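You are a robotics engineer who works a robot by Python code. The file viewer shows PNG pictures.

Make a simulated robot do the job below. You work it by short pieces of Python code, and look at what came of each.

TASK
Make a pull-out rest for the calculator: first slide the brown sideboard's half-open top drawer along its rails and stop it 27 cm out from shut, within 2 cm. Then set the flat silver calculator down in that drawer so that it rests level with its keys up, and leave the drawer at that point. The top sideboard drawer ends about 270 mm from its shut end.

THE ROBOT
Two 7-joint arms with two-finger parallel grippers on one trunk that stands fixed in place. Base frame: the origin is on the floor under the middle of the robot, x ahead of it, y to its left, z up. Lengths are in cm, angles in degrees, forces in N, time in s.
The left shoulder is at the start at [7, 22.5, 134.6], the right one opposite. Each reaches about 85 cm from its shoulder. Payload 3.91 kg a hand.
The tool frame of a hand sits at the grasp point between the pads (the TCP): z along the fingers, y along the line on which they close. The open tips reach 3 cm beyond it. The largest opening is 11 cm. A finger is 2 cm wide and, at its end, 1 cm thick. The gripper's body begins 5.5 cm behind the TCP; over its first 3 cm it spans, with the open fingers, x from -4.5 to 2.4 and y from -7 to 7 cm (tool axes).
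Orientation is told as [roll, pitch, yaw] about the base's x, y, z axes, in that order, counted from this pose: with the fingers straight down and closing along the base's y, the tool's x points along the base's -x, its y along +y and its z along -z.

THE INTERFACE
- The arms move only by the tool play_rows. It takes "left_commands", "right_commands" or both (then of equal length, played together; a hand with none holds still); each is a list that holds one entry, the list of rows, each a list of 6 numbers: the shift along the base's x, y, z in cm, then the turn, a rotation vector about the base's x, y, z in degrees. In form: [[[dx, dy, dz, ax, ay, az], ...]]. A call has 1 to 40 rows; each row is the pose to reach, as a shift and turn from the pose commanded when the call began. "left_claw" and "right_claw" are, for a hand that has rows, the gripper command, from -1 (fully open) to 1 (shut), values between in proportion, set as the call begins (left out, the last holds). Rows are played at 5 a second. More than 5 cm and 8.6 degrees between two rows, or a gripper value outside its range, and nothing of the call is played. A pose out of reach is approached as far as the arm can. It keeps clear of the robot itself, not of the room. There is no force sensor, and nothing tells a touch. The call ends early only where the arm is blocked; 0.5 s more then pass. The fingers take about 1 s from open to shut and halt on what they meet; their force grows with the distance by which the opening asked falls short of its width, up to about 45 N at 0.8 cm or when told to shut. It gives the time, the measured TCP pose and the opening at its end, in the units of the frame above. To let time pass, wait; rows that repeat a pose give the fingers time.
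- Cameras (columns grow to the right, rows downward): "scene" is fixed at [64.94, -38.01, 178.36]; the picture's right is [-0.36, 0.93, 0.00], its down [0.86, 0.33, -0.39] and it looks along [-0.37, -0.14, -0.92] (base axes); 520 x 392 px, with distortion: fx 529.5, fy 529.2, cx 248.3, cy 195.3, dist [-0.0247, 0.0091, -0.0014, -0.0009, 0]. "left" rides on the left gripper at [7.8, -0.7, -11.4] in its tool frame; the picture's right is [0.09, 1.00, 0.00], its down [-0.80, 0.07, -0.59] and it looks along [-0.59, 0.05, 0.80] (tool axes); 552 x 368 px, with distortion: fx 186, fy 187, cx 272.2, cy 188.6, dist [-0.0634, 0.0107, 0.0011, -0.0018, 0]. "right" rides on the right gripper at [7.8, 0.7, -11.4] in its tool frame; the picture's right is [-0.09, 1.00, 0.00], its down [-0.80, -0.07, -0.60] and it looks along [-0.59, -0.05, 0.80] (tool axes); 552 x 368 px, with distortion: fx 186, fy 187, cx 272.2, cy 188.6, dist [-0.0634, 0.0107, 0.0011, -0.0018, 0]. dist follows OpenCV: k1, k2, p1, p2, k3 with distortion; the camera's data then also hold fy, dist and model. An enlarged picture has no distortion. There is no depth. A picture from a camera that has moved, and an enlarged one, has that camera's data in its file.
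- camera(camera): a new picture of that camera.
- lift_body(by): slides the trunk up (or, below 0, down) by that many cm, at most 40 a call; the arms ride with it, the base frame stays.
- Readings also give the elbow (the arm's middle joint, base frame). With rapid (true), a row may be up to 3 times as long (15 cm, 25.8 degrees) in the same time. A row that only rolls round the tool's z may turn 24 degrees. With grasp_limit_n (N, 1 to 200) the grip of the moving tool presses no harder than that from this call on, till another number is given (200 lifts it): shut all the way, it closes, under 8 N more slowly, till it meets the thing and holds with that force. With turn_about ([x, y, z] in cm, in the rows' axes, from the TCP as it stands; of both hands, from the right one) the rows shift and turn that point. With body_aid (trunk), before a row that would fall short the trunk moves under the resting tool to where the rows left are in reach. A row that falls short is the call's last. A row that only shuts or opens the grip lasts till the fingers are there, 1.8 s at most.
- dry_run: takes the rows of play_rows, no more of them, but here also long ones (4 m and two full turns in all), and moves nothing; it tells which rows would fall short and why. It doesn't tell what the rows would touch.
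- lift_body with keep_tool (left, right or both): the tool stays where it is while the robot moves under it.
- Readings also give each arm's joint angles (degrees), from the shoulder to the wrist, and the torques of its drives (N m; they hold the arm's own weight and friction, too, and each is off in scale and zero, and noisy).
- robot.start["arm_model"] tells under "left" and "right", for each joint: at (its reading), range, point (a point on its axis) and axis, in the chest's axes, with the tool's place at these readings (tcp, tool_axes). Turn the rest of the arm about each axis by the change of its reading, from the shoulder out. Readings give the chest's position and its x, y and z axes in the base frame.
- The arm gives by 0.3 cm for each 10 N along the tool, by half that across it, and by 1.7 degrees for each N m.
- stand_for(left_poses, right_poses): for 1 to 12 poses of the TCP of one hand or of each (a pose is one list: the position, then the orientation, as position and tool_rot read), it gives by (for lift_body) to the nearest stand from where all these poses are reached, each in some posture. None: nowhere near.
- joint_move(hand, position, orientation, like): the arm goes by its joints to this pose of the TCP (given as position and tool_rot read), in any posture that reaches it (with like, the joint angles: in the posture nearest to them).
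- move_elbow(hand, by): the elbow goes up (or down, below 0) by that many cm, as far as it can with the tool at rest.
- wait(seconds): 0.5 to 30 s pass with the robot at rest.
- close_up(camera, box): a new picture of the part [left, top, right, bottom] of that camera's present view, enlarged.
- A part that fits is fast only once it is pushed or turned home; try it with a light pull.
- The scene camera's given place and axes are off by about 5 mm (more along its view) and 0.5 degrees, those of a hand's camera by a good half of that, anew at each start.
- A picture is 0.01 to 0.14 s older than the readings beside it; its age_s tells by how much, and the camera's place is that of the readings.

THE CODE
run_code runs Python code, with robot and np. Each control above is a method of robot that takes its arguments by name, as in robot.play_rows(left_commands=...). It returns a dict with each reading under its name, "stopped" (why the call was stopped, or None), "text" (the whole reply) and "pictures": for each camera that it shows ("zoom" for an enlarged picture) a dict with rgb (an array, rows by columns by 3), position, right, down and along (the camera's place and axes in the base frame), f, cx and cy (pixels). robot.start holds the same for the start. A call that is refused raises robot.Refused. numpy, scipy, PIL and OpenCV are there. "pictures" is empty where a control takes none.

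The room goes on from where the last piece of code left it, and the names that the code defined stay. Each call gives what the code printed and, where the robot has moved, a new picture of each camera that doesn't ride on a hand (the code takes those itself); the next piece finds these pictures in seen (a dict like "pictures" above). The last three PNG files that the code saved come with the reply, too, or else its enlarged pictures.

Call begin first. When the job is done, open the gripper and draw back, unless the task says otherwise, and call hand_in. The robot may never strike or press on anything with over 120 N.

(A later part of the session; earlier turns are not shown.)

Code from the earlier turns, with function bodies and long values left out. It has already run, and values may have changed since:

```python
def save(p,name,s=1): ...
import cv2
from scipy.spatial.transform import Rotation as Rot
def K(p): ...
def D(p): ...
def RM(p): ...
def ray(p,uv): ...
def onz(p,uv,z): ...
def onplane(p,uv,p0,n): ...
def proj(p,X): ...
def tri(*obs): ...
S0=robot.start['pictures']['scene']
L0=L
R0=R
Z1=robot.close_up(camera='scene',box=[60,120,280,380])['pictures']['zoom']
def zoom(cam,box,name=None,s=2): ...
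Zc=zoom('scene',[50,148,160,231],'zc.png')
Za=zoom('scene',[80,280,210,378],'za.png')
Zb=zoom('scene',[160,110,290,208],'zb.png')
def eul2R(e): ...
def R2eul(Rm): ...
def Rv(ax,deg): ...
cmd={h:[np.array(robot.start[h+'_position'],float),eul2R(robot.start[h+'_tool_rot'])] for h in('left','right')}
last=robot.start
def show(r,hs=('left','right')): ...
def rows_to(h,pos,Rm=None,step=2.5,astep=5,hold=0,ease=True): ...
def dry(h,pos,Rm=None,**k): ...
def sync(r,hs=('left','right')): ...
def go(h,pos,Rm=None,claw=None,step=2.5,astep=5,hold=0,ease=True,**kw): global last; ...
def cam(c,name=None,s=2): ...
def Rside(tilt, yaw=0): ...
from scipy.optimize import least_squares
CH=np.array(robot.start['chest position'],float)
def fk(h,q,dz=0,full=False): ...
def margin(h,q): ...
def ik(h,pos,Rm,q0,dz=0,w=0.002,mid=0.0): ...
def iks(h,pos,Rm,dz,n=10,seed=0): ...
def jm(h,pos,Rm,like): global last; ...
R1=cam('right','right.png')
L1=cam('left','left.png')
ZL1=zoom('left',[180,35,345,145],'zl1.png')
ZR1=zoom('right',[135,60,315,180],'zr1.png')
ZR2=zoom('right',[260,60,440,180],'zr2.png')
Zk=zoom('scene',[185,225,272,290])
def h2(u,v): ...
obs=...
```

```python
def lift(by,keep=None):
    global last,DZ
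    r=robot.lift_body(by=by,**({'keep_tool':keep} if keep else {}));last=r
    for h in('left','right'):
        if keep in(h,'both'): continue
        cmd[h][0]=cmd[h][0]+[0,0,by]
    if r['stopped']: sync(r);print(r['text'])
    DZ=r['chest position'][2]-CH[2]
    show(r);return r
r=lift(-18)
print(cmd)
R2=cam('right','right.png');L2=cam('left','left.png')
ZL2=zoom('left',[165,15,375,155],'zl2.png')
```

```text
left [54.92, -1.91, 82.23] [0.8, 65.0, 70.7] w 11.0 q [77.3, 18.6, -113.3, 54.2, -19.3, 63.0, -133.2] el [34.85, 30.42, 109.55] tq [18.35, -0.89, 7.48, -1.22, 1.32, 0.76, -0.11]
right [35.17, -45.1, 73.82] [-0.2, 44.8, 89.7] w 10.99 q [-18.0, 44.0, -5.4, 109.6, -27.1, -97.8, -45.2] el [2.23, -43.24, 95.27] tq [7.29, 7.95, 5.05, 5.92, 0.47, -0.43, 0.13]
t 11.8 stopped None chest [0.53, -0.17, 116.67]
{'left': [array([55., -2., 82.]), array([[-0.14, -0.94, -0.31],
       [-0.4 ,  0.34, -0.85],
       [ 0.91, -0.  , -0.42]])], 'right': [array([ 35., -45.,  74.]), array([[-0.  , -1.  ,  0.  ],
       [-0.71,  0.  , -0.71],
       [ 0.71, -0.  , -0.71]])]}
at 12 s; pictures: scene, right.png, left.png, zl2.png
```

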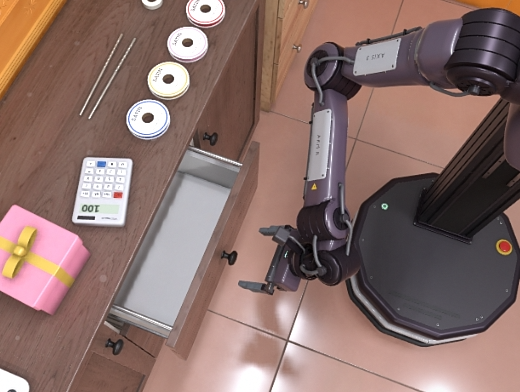

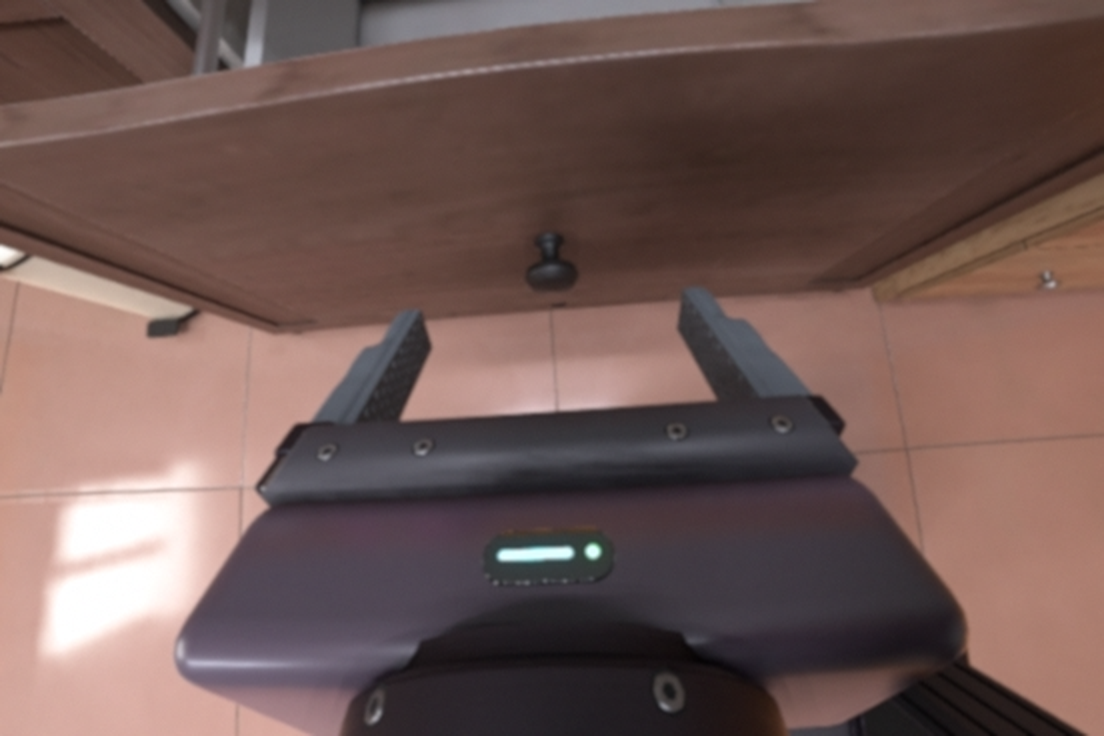

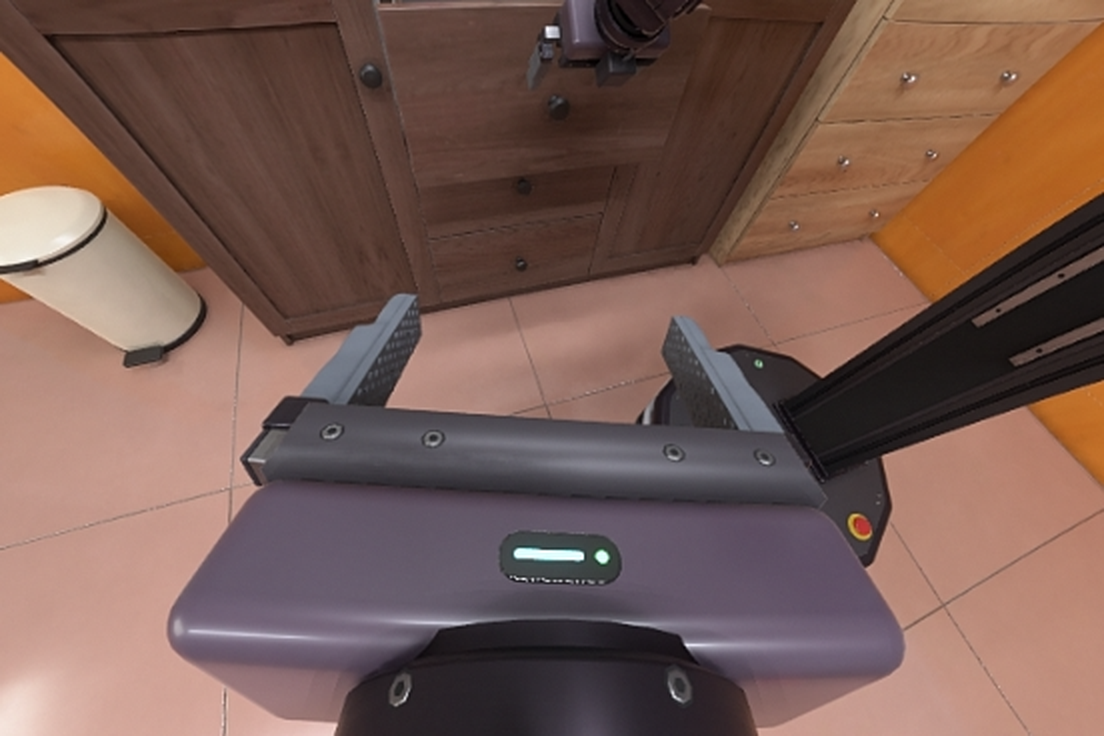

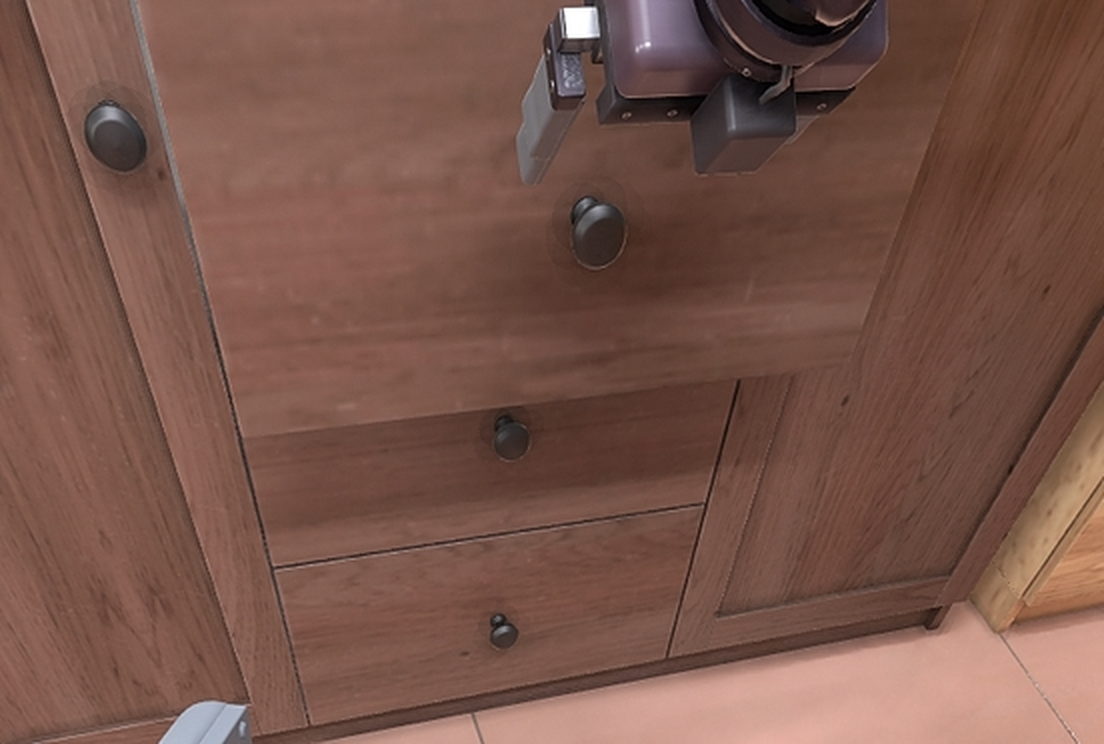

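```python
ZR3=zoom('right',[185,95,370,215],'zr3.png')
Zs2=zoom('scene',[205,215,325,305],'zs2.png')
RR3=last
```

```text
at 12 s; pictures: zr3.png, zs2.png
```

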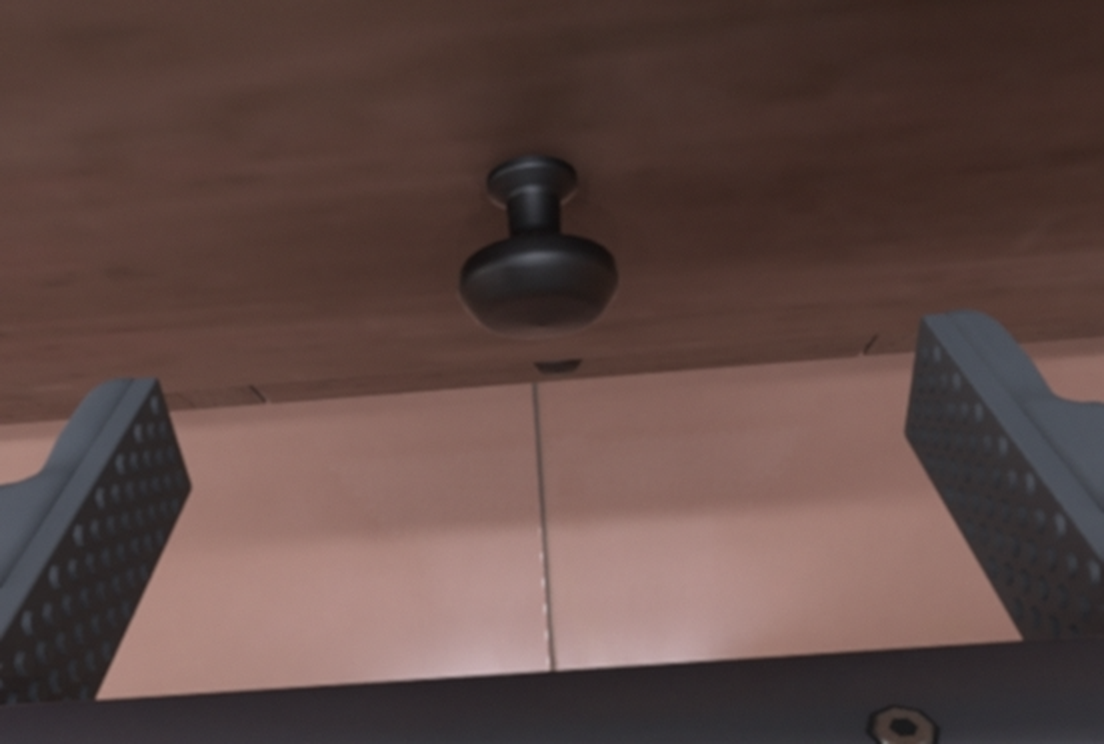

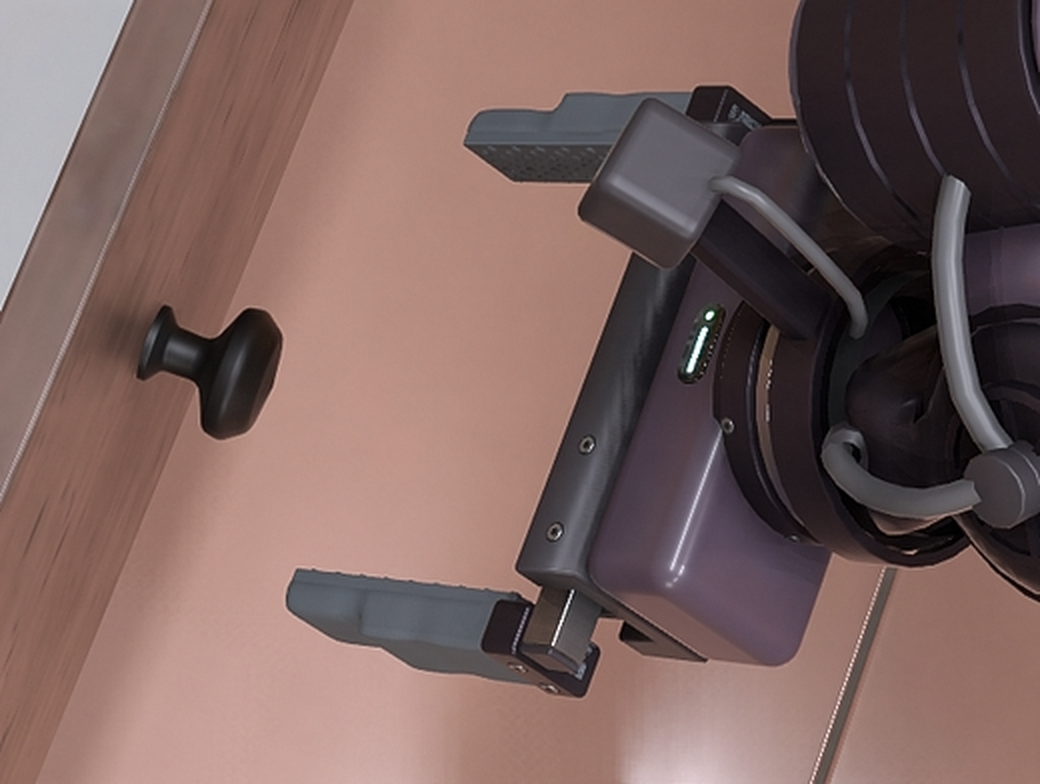

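```python
for p in (Za,Zb,Zc,Zk,Zs2,S0,Z1): p['cam']='scene'
for p in (ZL1,ZL2,L0,L1,L2): p['cam']='left'
for p in (ZR1,ZR2,ZR3,R0,R1,R2): p['cam']='right'
CAL={c:np.zeros(6) for c in('scene','left','right')}
def cor(p,cal=None):
    c=(cal or CAL)[p['cam']];M=RM(p);q=dict(p)
    U,_,Vt=np.linalg.svd(M);M=U@Vt
    q['position']=np.array(p['position'])+M.T@c[:3]
    M2=Rot.from_rotvec(np.radians(c[3:])).as_matrix()@M
    q['right'],q['down'],q['along']=M2
    return q
def pose(r,h): return np.array(r[h+'_position'],float),eul2R(r[h+'_tool_rot'])
P3=pose(RR3,'right');P1=(np.array([34.97,-45.18,91.9]),eul2R([-0.2,44.8,89.8]))
# fingertip obs: (pic,uv,pose,sx,sy,halfopen)
tips=[(ZR3,h2(157,378),P3,1,-1,5.495),(ZR3,h2(191,487),P3,-1,-1,5.495),(ZR3,h2(921,318),P3,1,1,5.495),(ZR3,h2(905,433),P3,-1,1,5.495),
(Zs2,h2(297,570),P3,1,-1,5.495),(Zs2,h2(464,143),P3,1,1,5.495),(Zs2,h2(513,181),P3,-1,1,5.495),(Zk,h2(637,364),P1,1,-1,5.495),
(ZL2,h2(540,183),P3,-1,-1,5.495),(ZL1,h2(590,79),P1,-1,-1,5.495)]
obs['knob']+=[(ZR3,h2(538,284)),(ZL2,h2(599,236))]
obs['knobbase']+=[(ZR3,h2(532,181))]
obs['knobA']+=[(ZL2,h2(116,139))]
obs['FAlow']+=[(ZL2,h2(244,437))]
obs['FBlow']=[(Zb,h2(778,622)),(ZL2,h2(854,367))]
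obs['k3']=[(ZL2,h2(504,635)),(L1,h2(519,306))]
obs['dA']=[(ZL2,h2(274,568)),(ZL1,h2(283,742)),(Za,h2(511,551))]
obs['dB']=[(ZL2,h2(704,505)),(ZL1,h2(762,657))]
obs['dAlow']=[(ZL2,h2(310,724)),(ZR3,h2(268,402))]
def rres(p,uv,X):
    n=cv2.undistortPointsIter(np.array([[uv]],float),K(p),D(p),None,None,(3,50,1e-9))[0,0]
    return n
def BA(obs,tips,verbose=True):
    keys=list(obs);X0=np.array([tri(*[(cor(p),uv) for p,uv in obs[k]])[0] for k in keys])
    N={k:[rres(p,uv,None) for p,uv in obs[k]] for k in keys};NT=[rres(t[0],t[1],None) for t in tips]
    def un(x): return dict(scene=x[:6],left=x[6:12],right=x[12:18]),x[18],x[19],x[20:].reshape(-1,3)
    def f(x):
        cal,hw,tz,X=un(x);res=[];cache={}
        def e(p,n,Y):
            if id(p) not in cache: q=cor(p,cal);cache[id(p)]=(q['position'],RM(q))
            o,M=cache[id(p)];c=M@(Y-o);sig=np.hypot(0.07,0.0012*np.linalg.norm(c)) if p['cam']!='scene' else 0.08
            return (c[:2]-n*c[2])/sig
        for k,Y in zip(keys,X):
            for (p,uv),n in zip(obs[k],N[k]): res+=list(e(p,n,Y))
        for (p,uv,(t,T),sx,sy,ho),n in zip(tips,NT): res+=list(e(p,n,t+T@[sx*hw,sy*ho,tz]))
        res+=list(x[:6]/[.5,.5,.8,.5,.5,.5])+list(x[6:18]/.3)+[(hw-1)/.2,(tz-3)/.1]
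        return np.array(res)
    s=least_squares(f,np.r_[CAL['scene'],CAL['left'],CAL['right'],1,3,X0.ravel()],loss='soft_l1',f_scale=1.5)
    cal,hw,tz,X=un(s.x);CAL.update(cal)
    print('rms',np.sqrt(np.mean(s.fun**2)),cal,hw,tz)
    if verbose:
        for k,Y in zip(keys,X): print(k,Y,tri(*[(cor(p),uv) for p,uv in obs[k]])[1])
        for p,uv,(t,T),sx,sy,ho in tips:
            o,d=ray(cor(p),uv);Y=t+T@[sx*hw,sy*ho,tz];print('tip',p['cam'],np.linalg.norm(np.cross(Y-o,d)).round(2),end=';')
    return dict(zip(keys,X))
PT=BA(obs,tips)
```

```text
rms 0.7292547500103171 {'scene': array([ 0.31, -0.12,  1.71,  0.34, -0.65, -0.46]), 'left': array([ 0.11, -0.07, -0.16,  0.21,  0.14, -0.04]), 'right': array([-0.39,  0.28,  0.21,  0.12,  0.05,  0.03])} 0.9317105221112122 3.011904926633462
knob [ 35.11 -51.68  65.95] [0.03 0.06 0.05 0.01 0.05 0.04]
knobA [ 60.85 -66.75  65.65] [0.04 0.07 0.01 0.08]
knobB [  9.48 -66.39  66.02] [0.03 0.03]
FA [ 57.65 -54.15  77.43] [0.01 0.01 0.02]
FB [ 12.54 -53.95  77.43] [0.05 0.04 0.06]
FAb [ 57.69 -55.75  77.45] [0.03 0.04 0.04]
FBb [ 12.51 -55.59  77.49] [0.03 0.01 0.02]
FAlow [ 57.73 -54.2   54.27] [0.04 0.05 0.03]
FBlow [ 12.77 -53.79  54.55] [0.32 0.32]
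knobbase [ 35.1  -53.93  65.94] [0.   0.02 0.02 0.  ]
knobAbase [ 60.79 -69.    65.68] [0.01 0.01]
knobBbase [  9.39 -68.68  65.89] [0.01 0.01]
k3 [ 34.51 -69.32  16.32] [0.26 0.26]
dA [ 57.84 -69.06  30.67] [0.11 0.14 0.03]
dB [ 12.26 -69.43  30.15] [0.08 0.08]
dAlow [ 57.92 -69.32   7.22] [0.02 0.02]
tip right 0.01;tip right 0.0;tip right 0.02;tip right 0.04;tip scene 0.04;tip scene 0.15;tip scene 0.1;tip scene 0.25;tip left 0.05;tip left 0.2;
at 12 s; pictures: none, as the robot has not moved
```

```python
def cw(w): return float(1-2*w/11)
G=np.array([35.1,-50.6,67.05]);Rg=Rside(45,-0.2)
p0=cmd['right'][0]
way=[G+[0,3,3],G,G+[0,6,0],G+[0,12.1,0],G+[0,15,4],G+[0,15,12]]
print(robot.dry_run(right_commands=[[list(map(float,np.r_[w-p0,0,0,0])) for w in way]])['text'])
r=go('right',G+[0,2.2,2.2],Rg,claw=cw(6.5),step=1.5,hold=2)
Z=zoom('right',[185,95,370,215],'zr.png');Z['cam']='right'
Zs=zoom('scene',[195,215,315,305],'zs.png');Zs['cam']='scene'
print(proj(cor(Z),PT['knob'])*2,proj(cor(Zs),PT['knob'])*2)
```

```text
every row is in reach
right [35.23, -48.41, 69.24] [0.1, 44.9, 89.9] w 6.51 q [-14.8, 48.9, -12.5, 99.5, -25.6, -88.5, -40.9] el [3.85, -44.86, 96.87] tq [6.85, 9.0, 5.48, 5.38, 0.54, -0.58, 0.12]
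t 13.7 stopped None chest [0.55, -0.18, 116.66]
[543.65 353.88] [324.08 372.71]
at 14 s; pictures: scene, zr.png, zs.png
```

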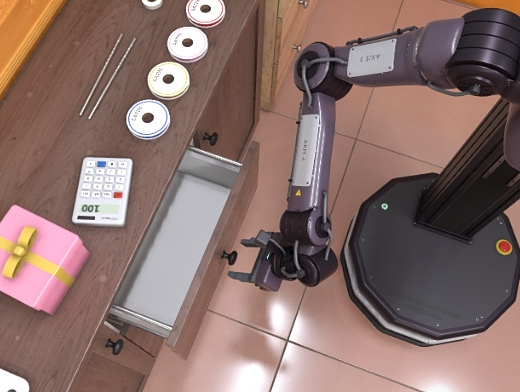

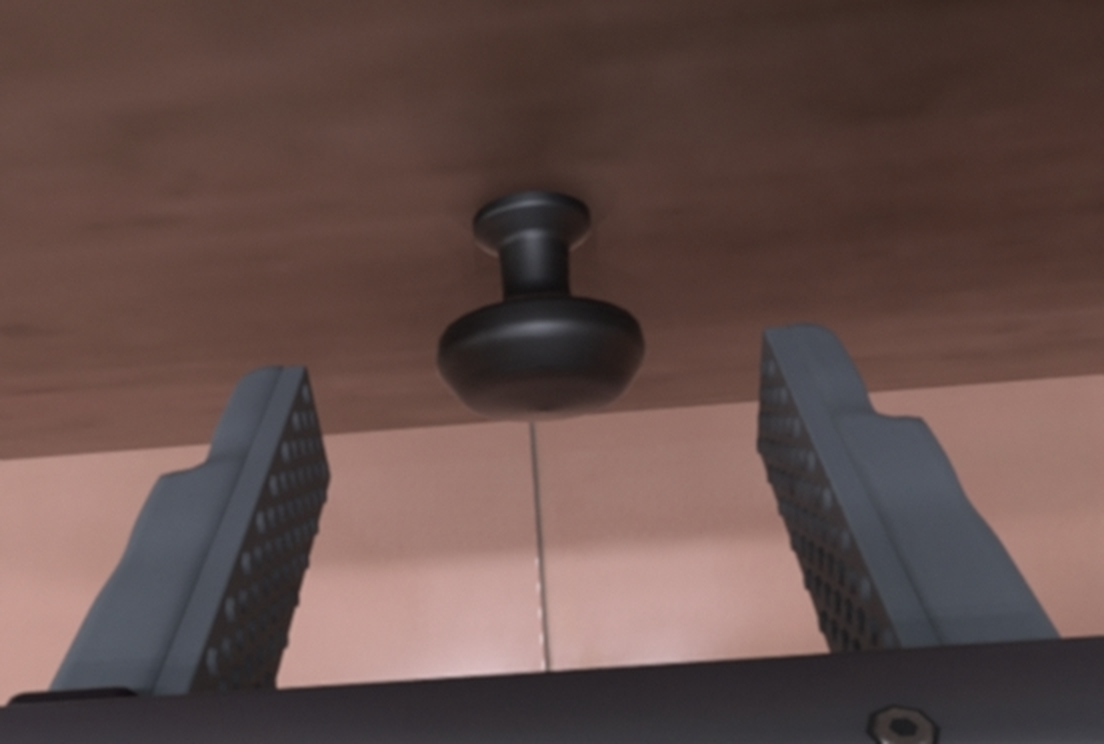

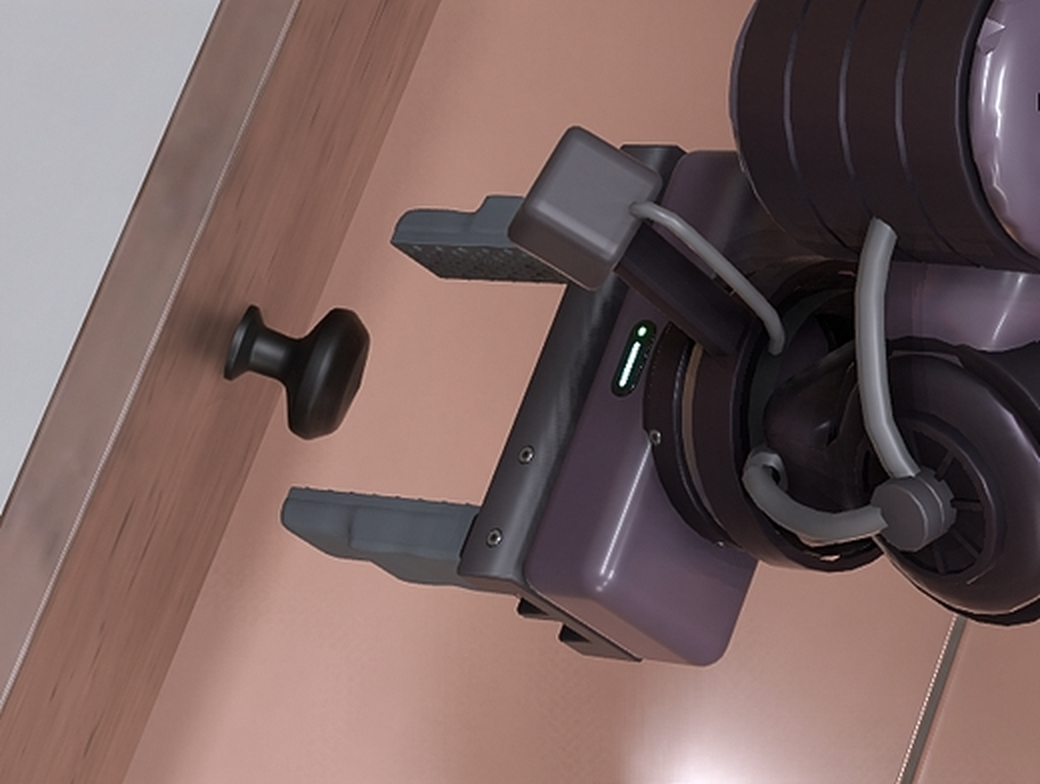

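```python
G=np.array([35.05,-50.6,67.05])
r=go('right',G,Rg,step=0.8,hold=2)
r=go('right',G,Rg,claw=1,hold=6,grasp_limit_n=40)
Gm=np.array(r['right_position'])
Z=zoom('right',[185,95,370,215],'zr.png')
Zs=zoom('scene',[195,215,315,305],'zs.png')
```

```text
right [35.02, -50.39, 67.08] [0.1, 44.9, 89.8] w 6.51 q [-12.6, 51.2, -16.5, 94.1, -24.0, -83.4, -39.8] el [4.69, -45.73, 97.46] tq [7.06, 9.42, 5.88, 4.94, 0.47, -0.54, 0.07]
t 15.0 stopped None chest [0.56, -0.19, 116.66]
right [34.92, -50.52, 66.81] [0.5, 45.1, 90.3] w 3.42 q [-12.2, 51.1, -17.0, 93.7, -24.0, -83.5, -39.8] el [4.69, -45.73, 97.64] tq [9.29, 9.71, 6.41, 4.77, 0.7, -0.33, 0.04]
t 17.6 stopped None chest [0.51, -0.16, 116.66]
at 18 s; pictures: scene, zr.png, zs.png
```

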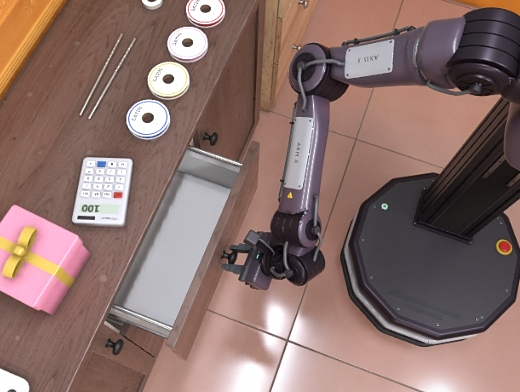

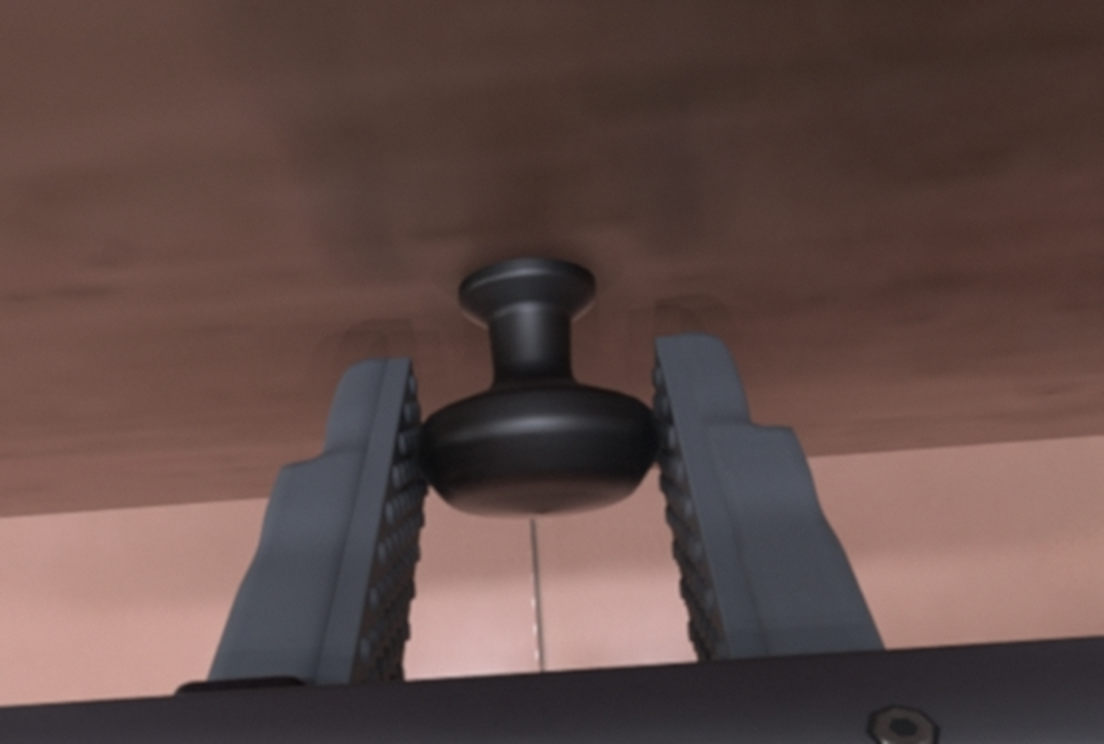

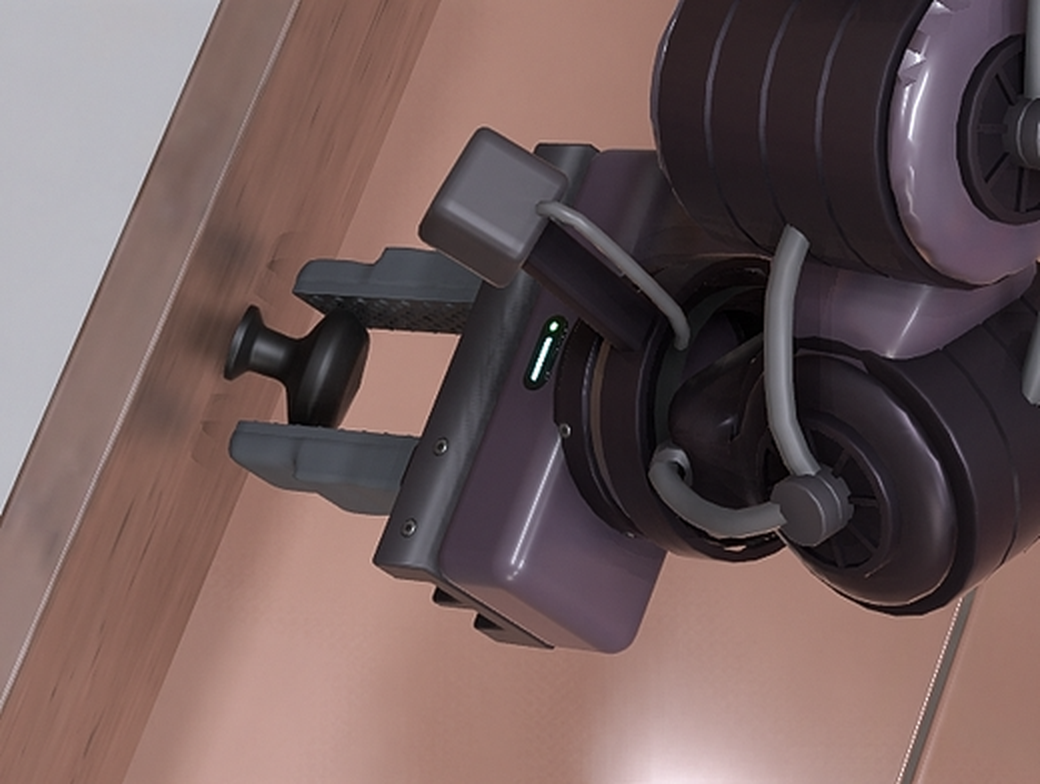

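```python
r=go('right',G+[0.02,5,-0.05],Rg,step=0.5,hold=1)
Z=zoom('right',[185,95,370,215],'zr.png')
```

```text
right [35.0, -46.32, 66.9] [0.6, 45.4, 90.1] w 3.42 q [-9.6, 48.8, -22.1, 96.6, -22.9, -89.6, -37.9] el [5.24, -44.32, 96.6] tq [9.56, 3.85, 3.16, 9.37, 0.38, 1.19, 0.19]
t 20.3 stopped None chest [0.37, -0.14, 116.79]
at 20 s; pictures: scene, zr.png
```

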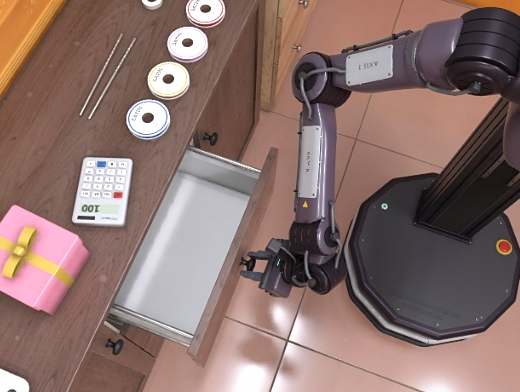

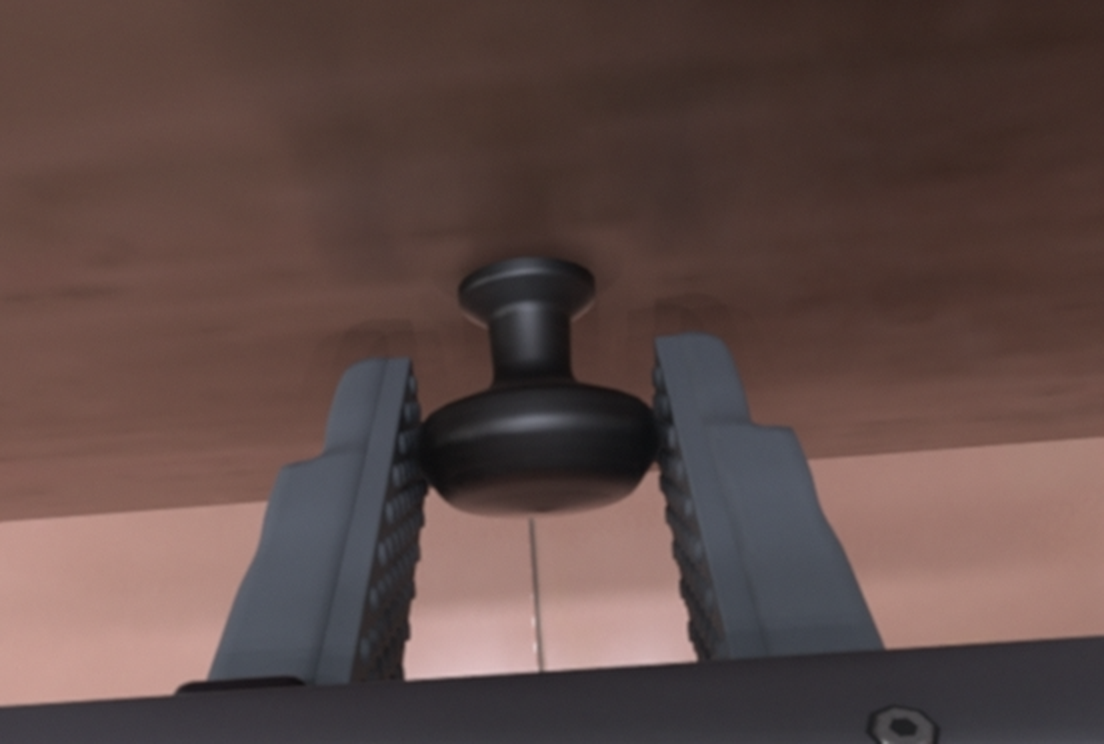

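```python
r=go('right',[35.09,-38.0,66.95],Rg,step=0.5,hold=2)
print('moved',np.array(r['right_position'])-Gm)
Z=zoom('right',[185,95,370,215],'zr.png')
Zs3=zoom('scene',[175,305,275,380],'zs.png');Zs3['cam']='scene'
Zs4=zoom('scene',[235,125,335,200],'zs4.png');Zs4['cam']='scene'
```

```text
right [35.09, -38.58, 67.04] [0.5, 45.5, 90.1] w 3.42 q [-4.1, 43.5, -31.4, 99.1, -21.8, -98.7, -34.1] el [6.94, -42.49, 94.39] tq [9.2, 1.77, 2.49, 9.71, 0.29, 1.29, 0.24]
t 24.0 stopped None chest [0.37, -0.11, 116.79]
moved [ 0.17 11.94  0.23]
at 24 s; pictures: scene, zr.png, zs.png, zs4.png
```

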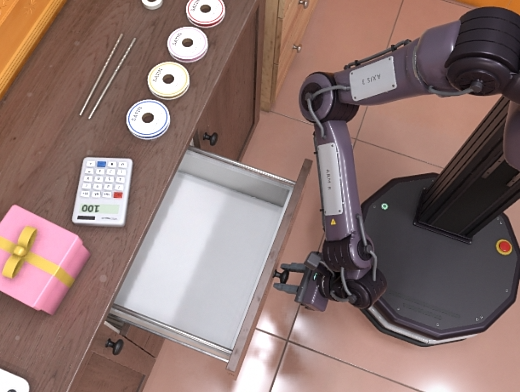

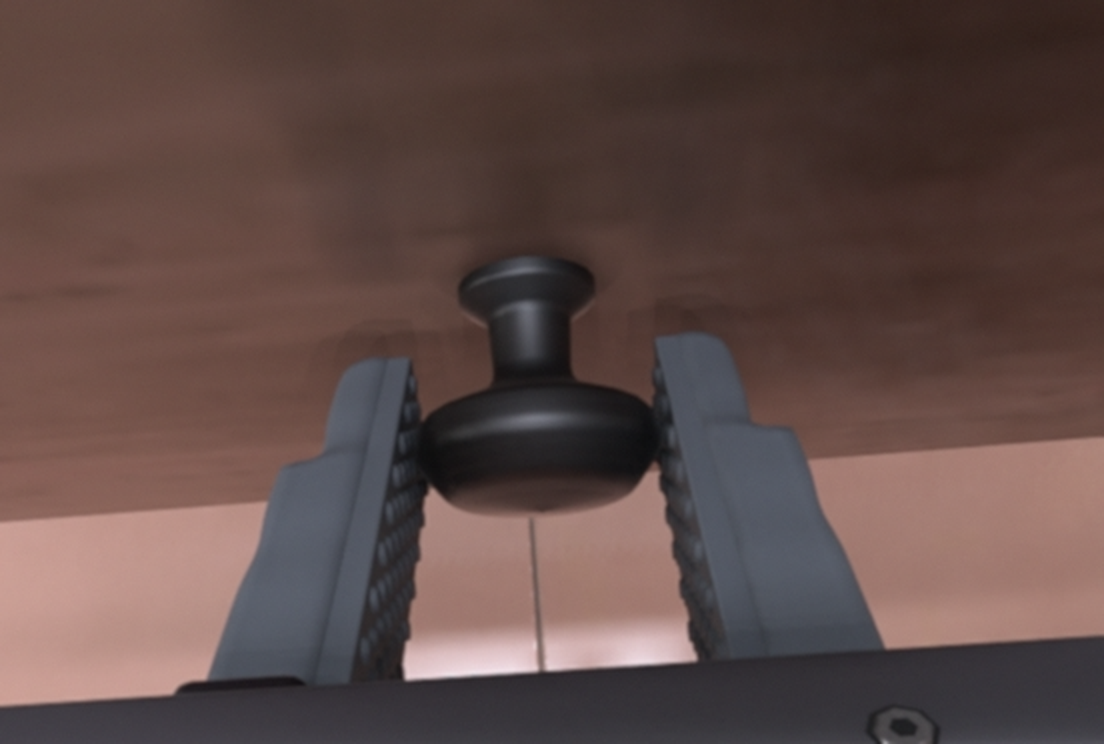

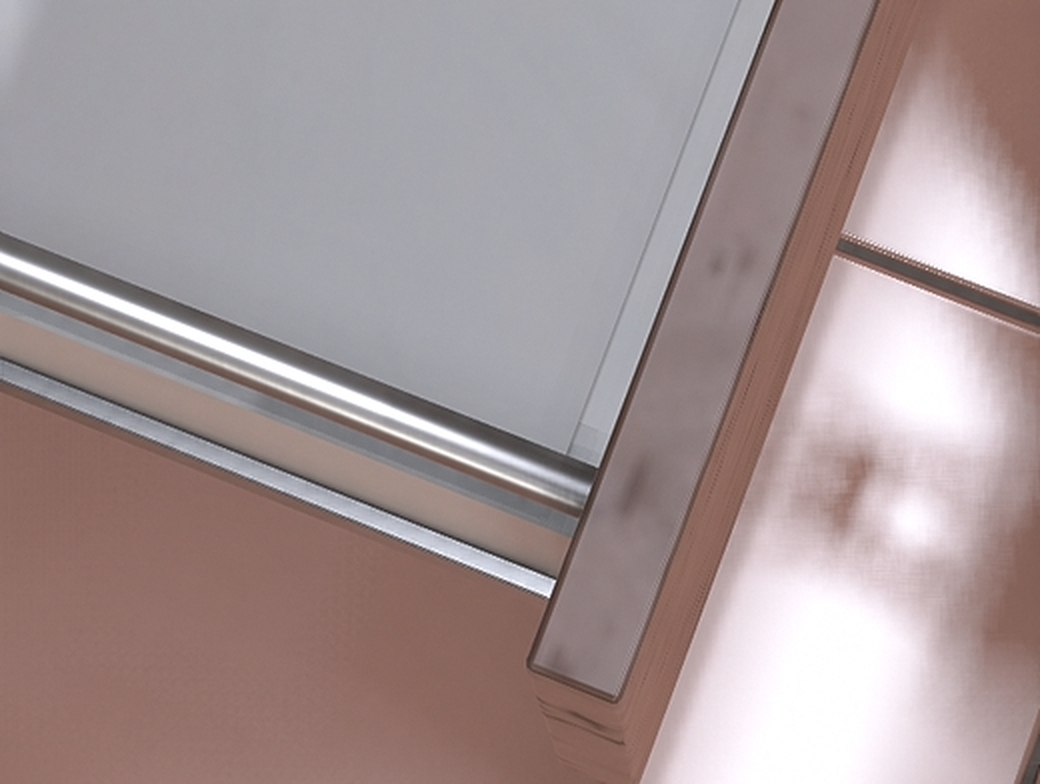

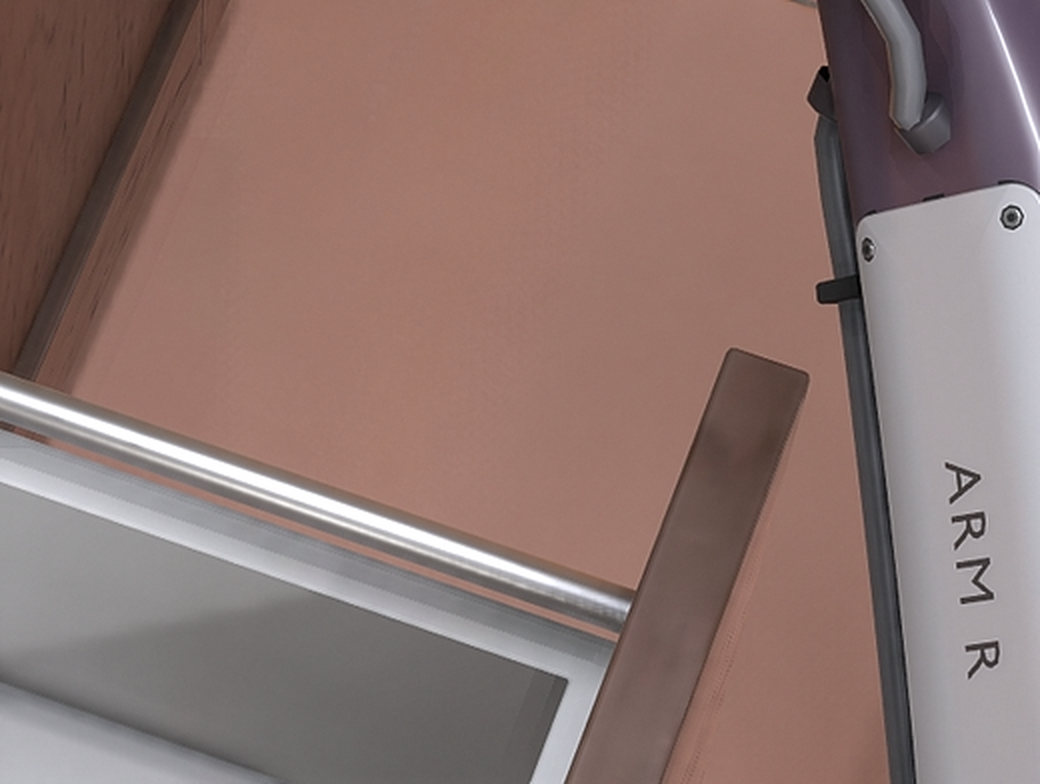

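```python
FA2=onz(cor(Zs3),h2(620,702),77.43);FB2=onz(cor(Zs4),h2(809,374),77.43)
print(FA2,FB2,FA2-PT['FA'],FB2-PT['FB'])
# second drawer's top front corner seen in Za, x known
for uv in [(370,449),(317,429),(410,360)]:
    print(uv,onplane(cor(Za),h2(*uv),[57.7,0,0],np.array([1,0,0.])),onz(cor(Za),h2(*uv),53.9))
```

```text
[ 57.76 -42.23  77.43] [ 12.52 -42.1   77.43] [ 0.1  11.92 -0.  ] [-0.02 11.85 -0.  ]
(370, 449) [ 57.7  -68.97  54.38] [ 57.68 -69.09  53.9 ]
(317, 429) [ 57.7  -70.76  53.85] [ 57.7  -70.75  53.9 ]
(410, 360) [ 57.7  -59.88  90.33] [ 55.  -69.1  53.9]
at 24 s; pictures: none, as the robot has not moved
```

```python
r=go('right',[35.09,-37.85,66.95],Rg,step=0.5,hold=2)
r=go('right',[35.09,-38.4,66.95],Rg,step=0.3,hold=1)
r=go('right',[35.09,-38.4,66.95],Rg,claw=cw(7),hold=5)
r=go('right',[35.09,-35.6,70],Rg,step=1)
print(robot.dry_run(right_commands=[[[0,0,5,0,0,0],[0,-1,10,0,0,0],[0,-2,15,0,0,0]]])['text'])
Zs3=zoom('scene',[175,305,275,380],'zs.png');Zs3['cam']='scene'
```

```text
right [35.01, -38.4, 66.96] [0.6, 45.5, 90.1] w 3.42 q [-4.0, 43.4, -31.6, 99.1, -21.8, -98.8, -34.0] el [7.15, -42.25, 94.11] tq [8.66, 0.66, 2.48, 9.15, 0.29, 1.41, 0.16]
t 24.7 stopped None chest [0.34, -0.1, 116.69]
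right [35.01, -38.4, 66.97] [0.5, 45.4, 90.1] w 3.42 q [-4.3, 43.4, -31.2, 99.2, -21.8, -98.5, -34.2] el [6.96, -42.25, 94.6] tq [9.04, 5.83, 4.72, 7.3, 0.46, 0.19, 0.13]
t 25.6 stopped None chest [0.37, -0.14, 116.57]
right [35.07, -38.34, 67.02] [0.0, 45.1, 89.7] w 7.02 q [-4.3, 43.5, -31.3, 99.4, -21.7, -98.3, -33.9] el [6.96, -42.25, 94.6] tq [8.43, 6.12, 4.58, 5.93, 0.3, -0.62, 0.1]
t 27.6 stopped None chest [0.41, -0.12, 116.57]
right [34.95, -35.45, 70.07] [0.0, 45.1, 89.7] w 7.02 q [-5.3, 41.0, -29.2, 105.4, -21.7, -105.2, -35.8] el [6.85, -41.44, 93.61] tq [7.49, 5.79, 4.37, 6.52, 0.29, -0.49, 0.1]
t 29.6 stopped None chest [0.41, -0.11, 116.57]
right hand would fall short: row 3 (row 3: joint 6 at its end (1 is at the shoulder); short by 4.7 cm and 0.0 degrees; the last pose is in reach with the trunk moved by 5.0 cm; with body_aid the robot looks for a place from which the rows are in reach)
at 30 s; pictures: scene, zs.png
```

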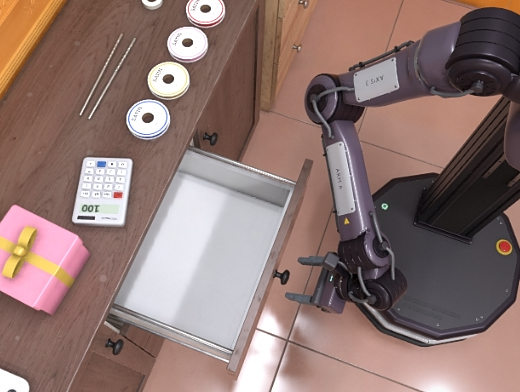

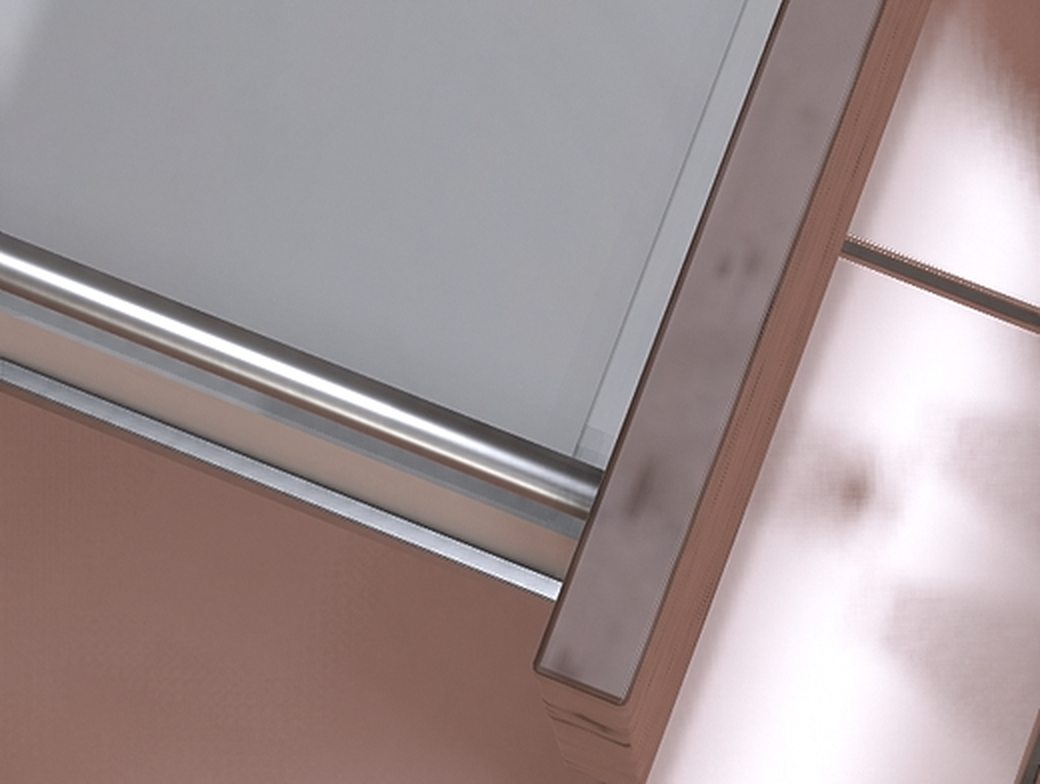

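```python
r=lift(24)
for nm,a,b in [('red',(643,442),(178,245)),('blue',(487,151),(94,200))]:
    print(nm,tri((cor(Zc),h2(*a)),(cor(R0),h2(*b))))
print(tri((cor(Zc),h2(643,442)),(cor(R1),h2(530,14))))
R4=cam('right','right.png');R4['cam']='right'
L4=cam('left','left.png');L4['cam']='left'
ZL4=zoom('left',[175,10,365,137],'zl.png');ZL4['cam']='left'
```

```text
left [54.98, -2.03, 105.84] [0.8, 65.0, 70.7] w 11.0 q [77.4, 18.7, -112.8, 54.5, -20.2, 62.7, -133.7] el [35.26, 30.35, 133.55] tq [19.21, -0.29, 7.39, -0.54, 1.14, 0.54, -0.01]
right [35.08, -35.47, 93.86] [0.0, 45.1, 89.7] w 7.02 q [-5.6, 41.2, -29.0, 105.7, -21.5, -105.3, -36.1] el [6.39, -41.48, 117.42] tq [7.55, 5.33, 4.61, 6.73, 0.33, -0.68, 0.09]
t 33.1 stopped None chest [0.61, -0.05, 140.53]
red (array([ 35.37, -75.09,  81.77]), array([0.11, 0.11]))
blue (array([ 30.32, -81.37,  81.26]), array([0.1, 0.1]))
(array([ 35.33, -75.17,  81.7 ]), array([0.07, 0.07]))
at 33 s; pictures: scene, right.png, left.png, zl.png
```

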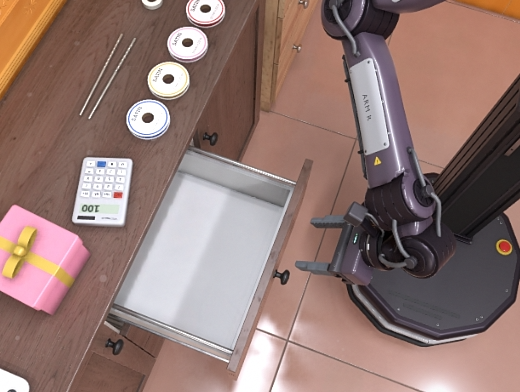

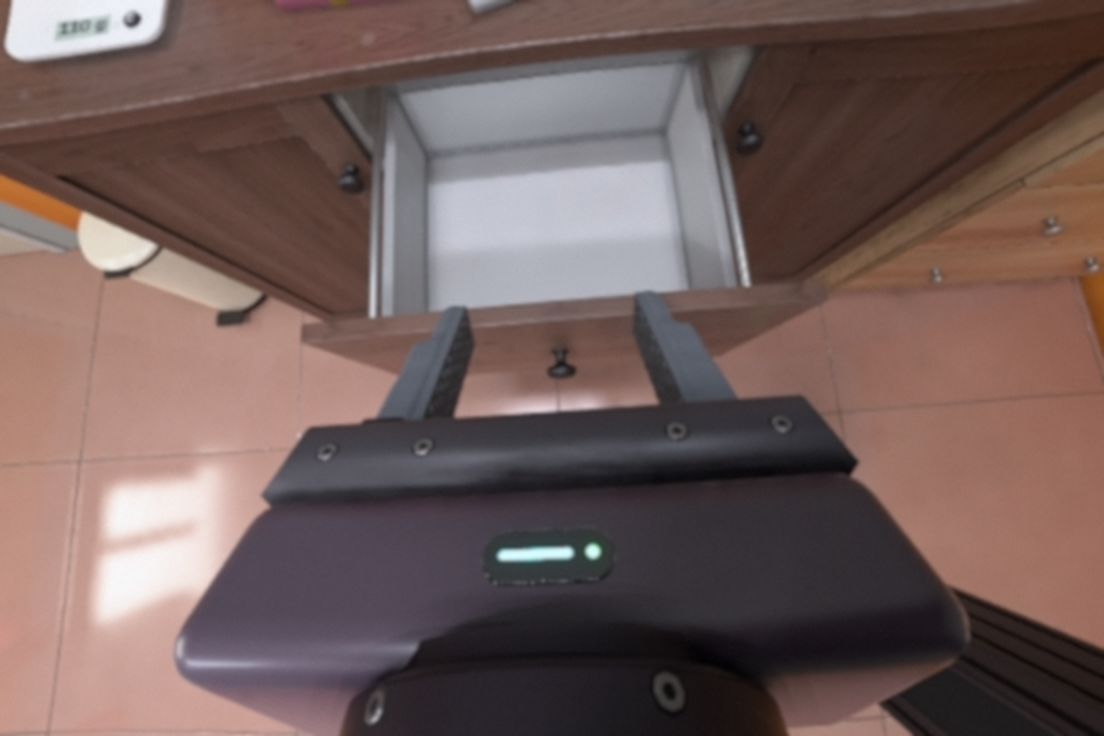

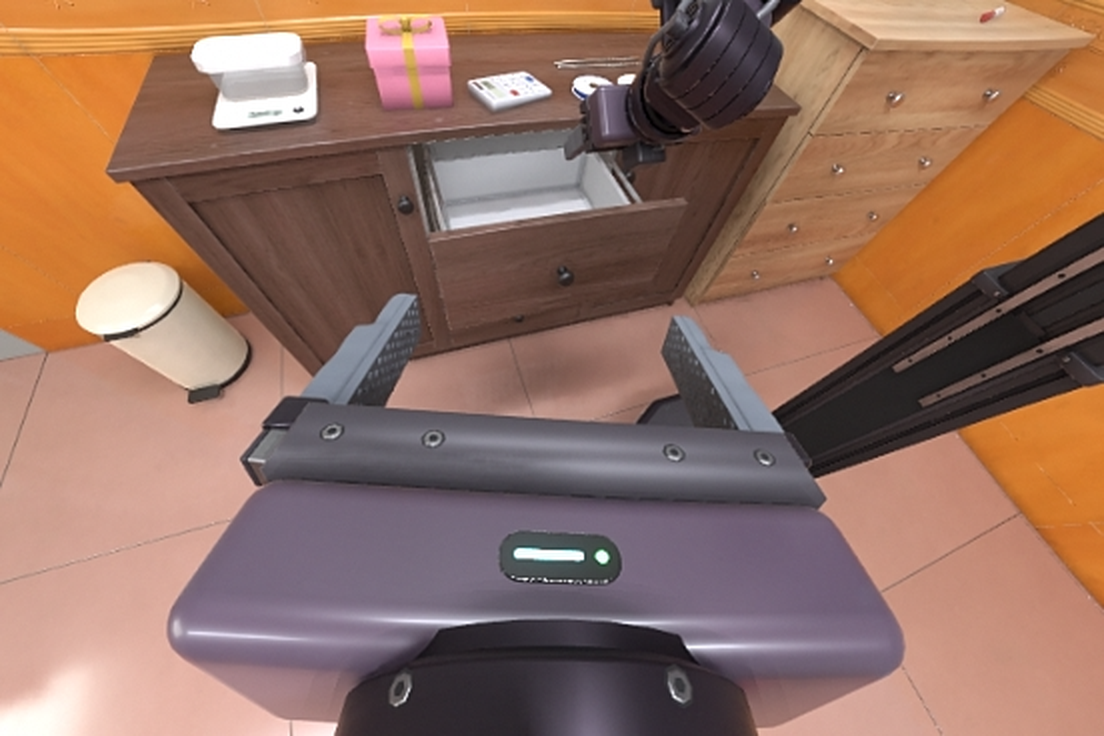

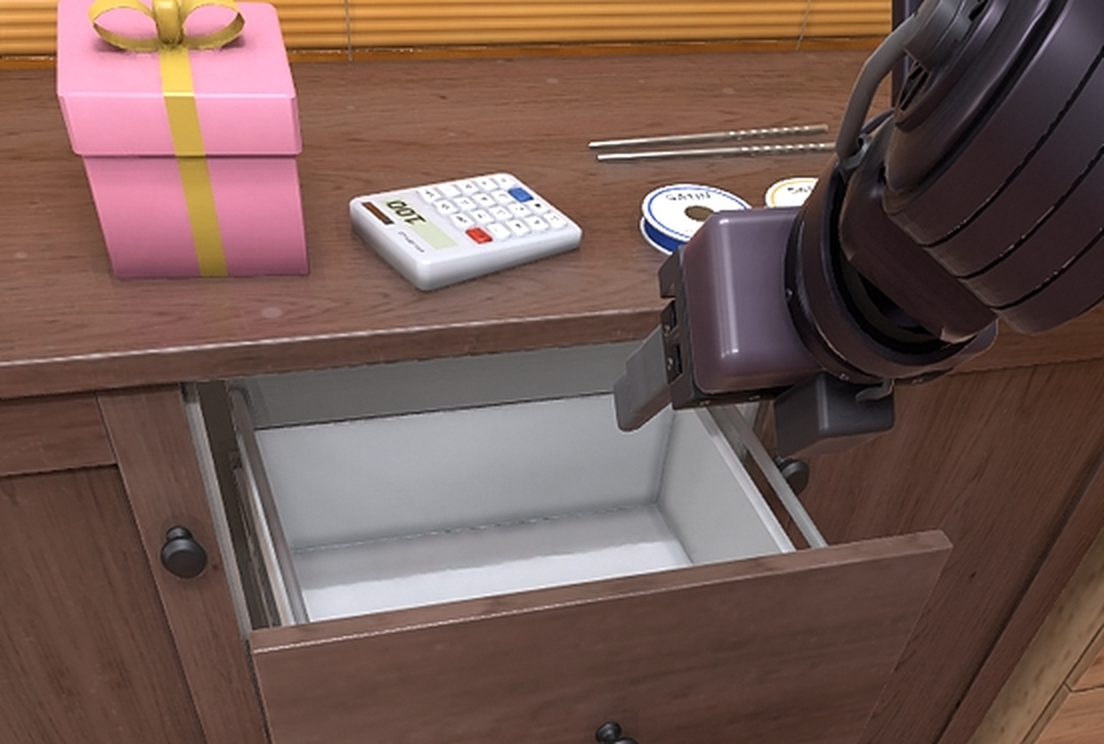

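```python
Zg=zoom('scene',[0,190,180,326],'zg.png');Zg['cam']='scene'
ZL5=zoom('left',[228,26,282,62],'zl5.png');ZL5['cam']='left'
ZR5=zoom('right',[180,15,390,155],'zr5.png');ZR5['cam']='right'
```

```text
at 33 s; pictures: zg.png, zl5.png, zr5.png
```

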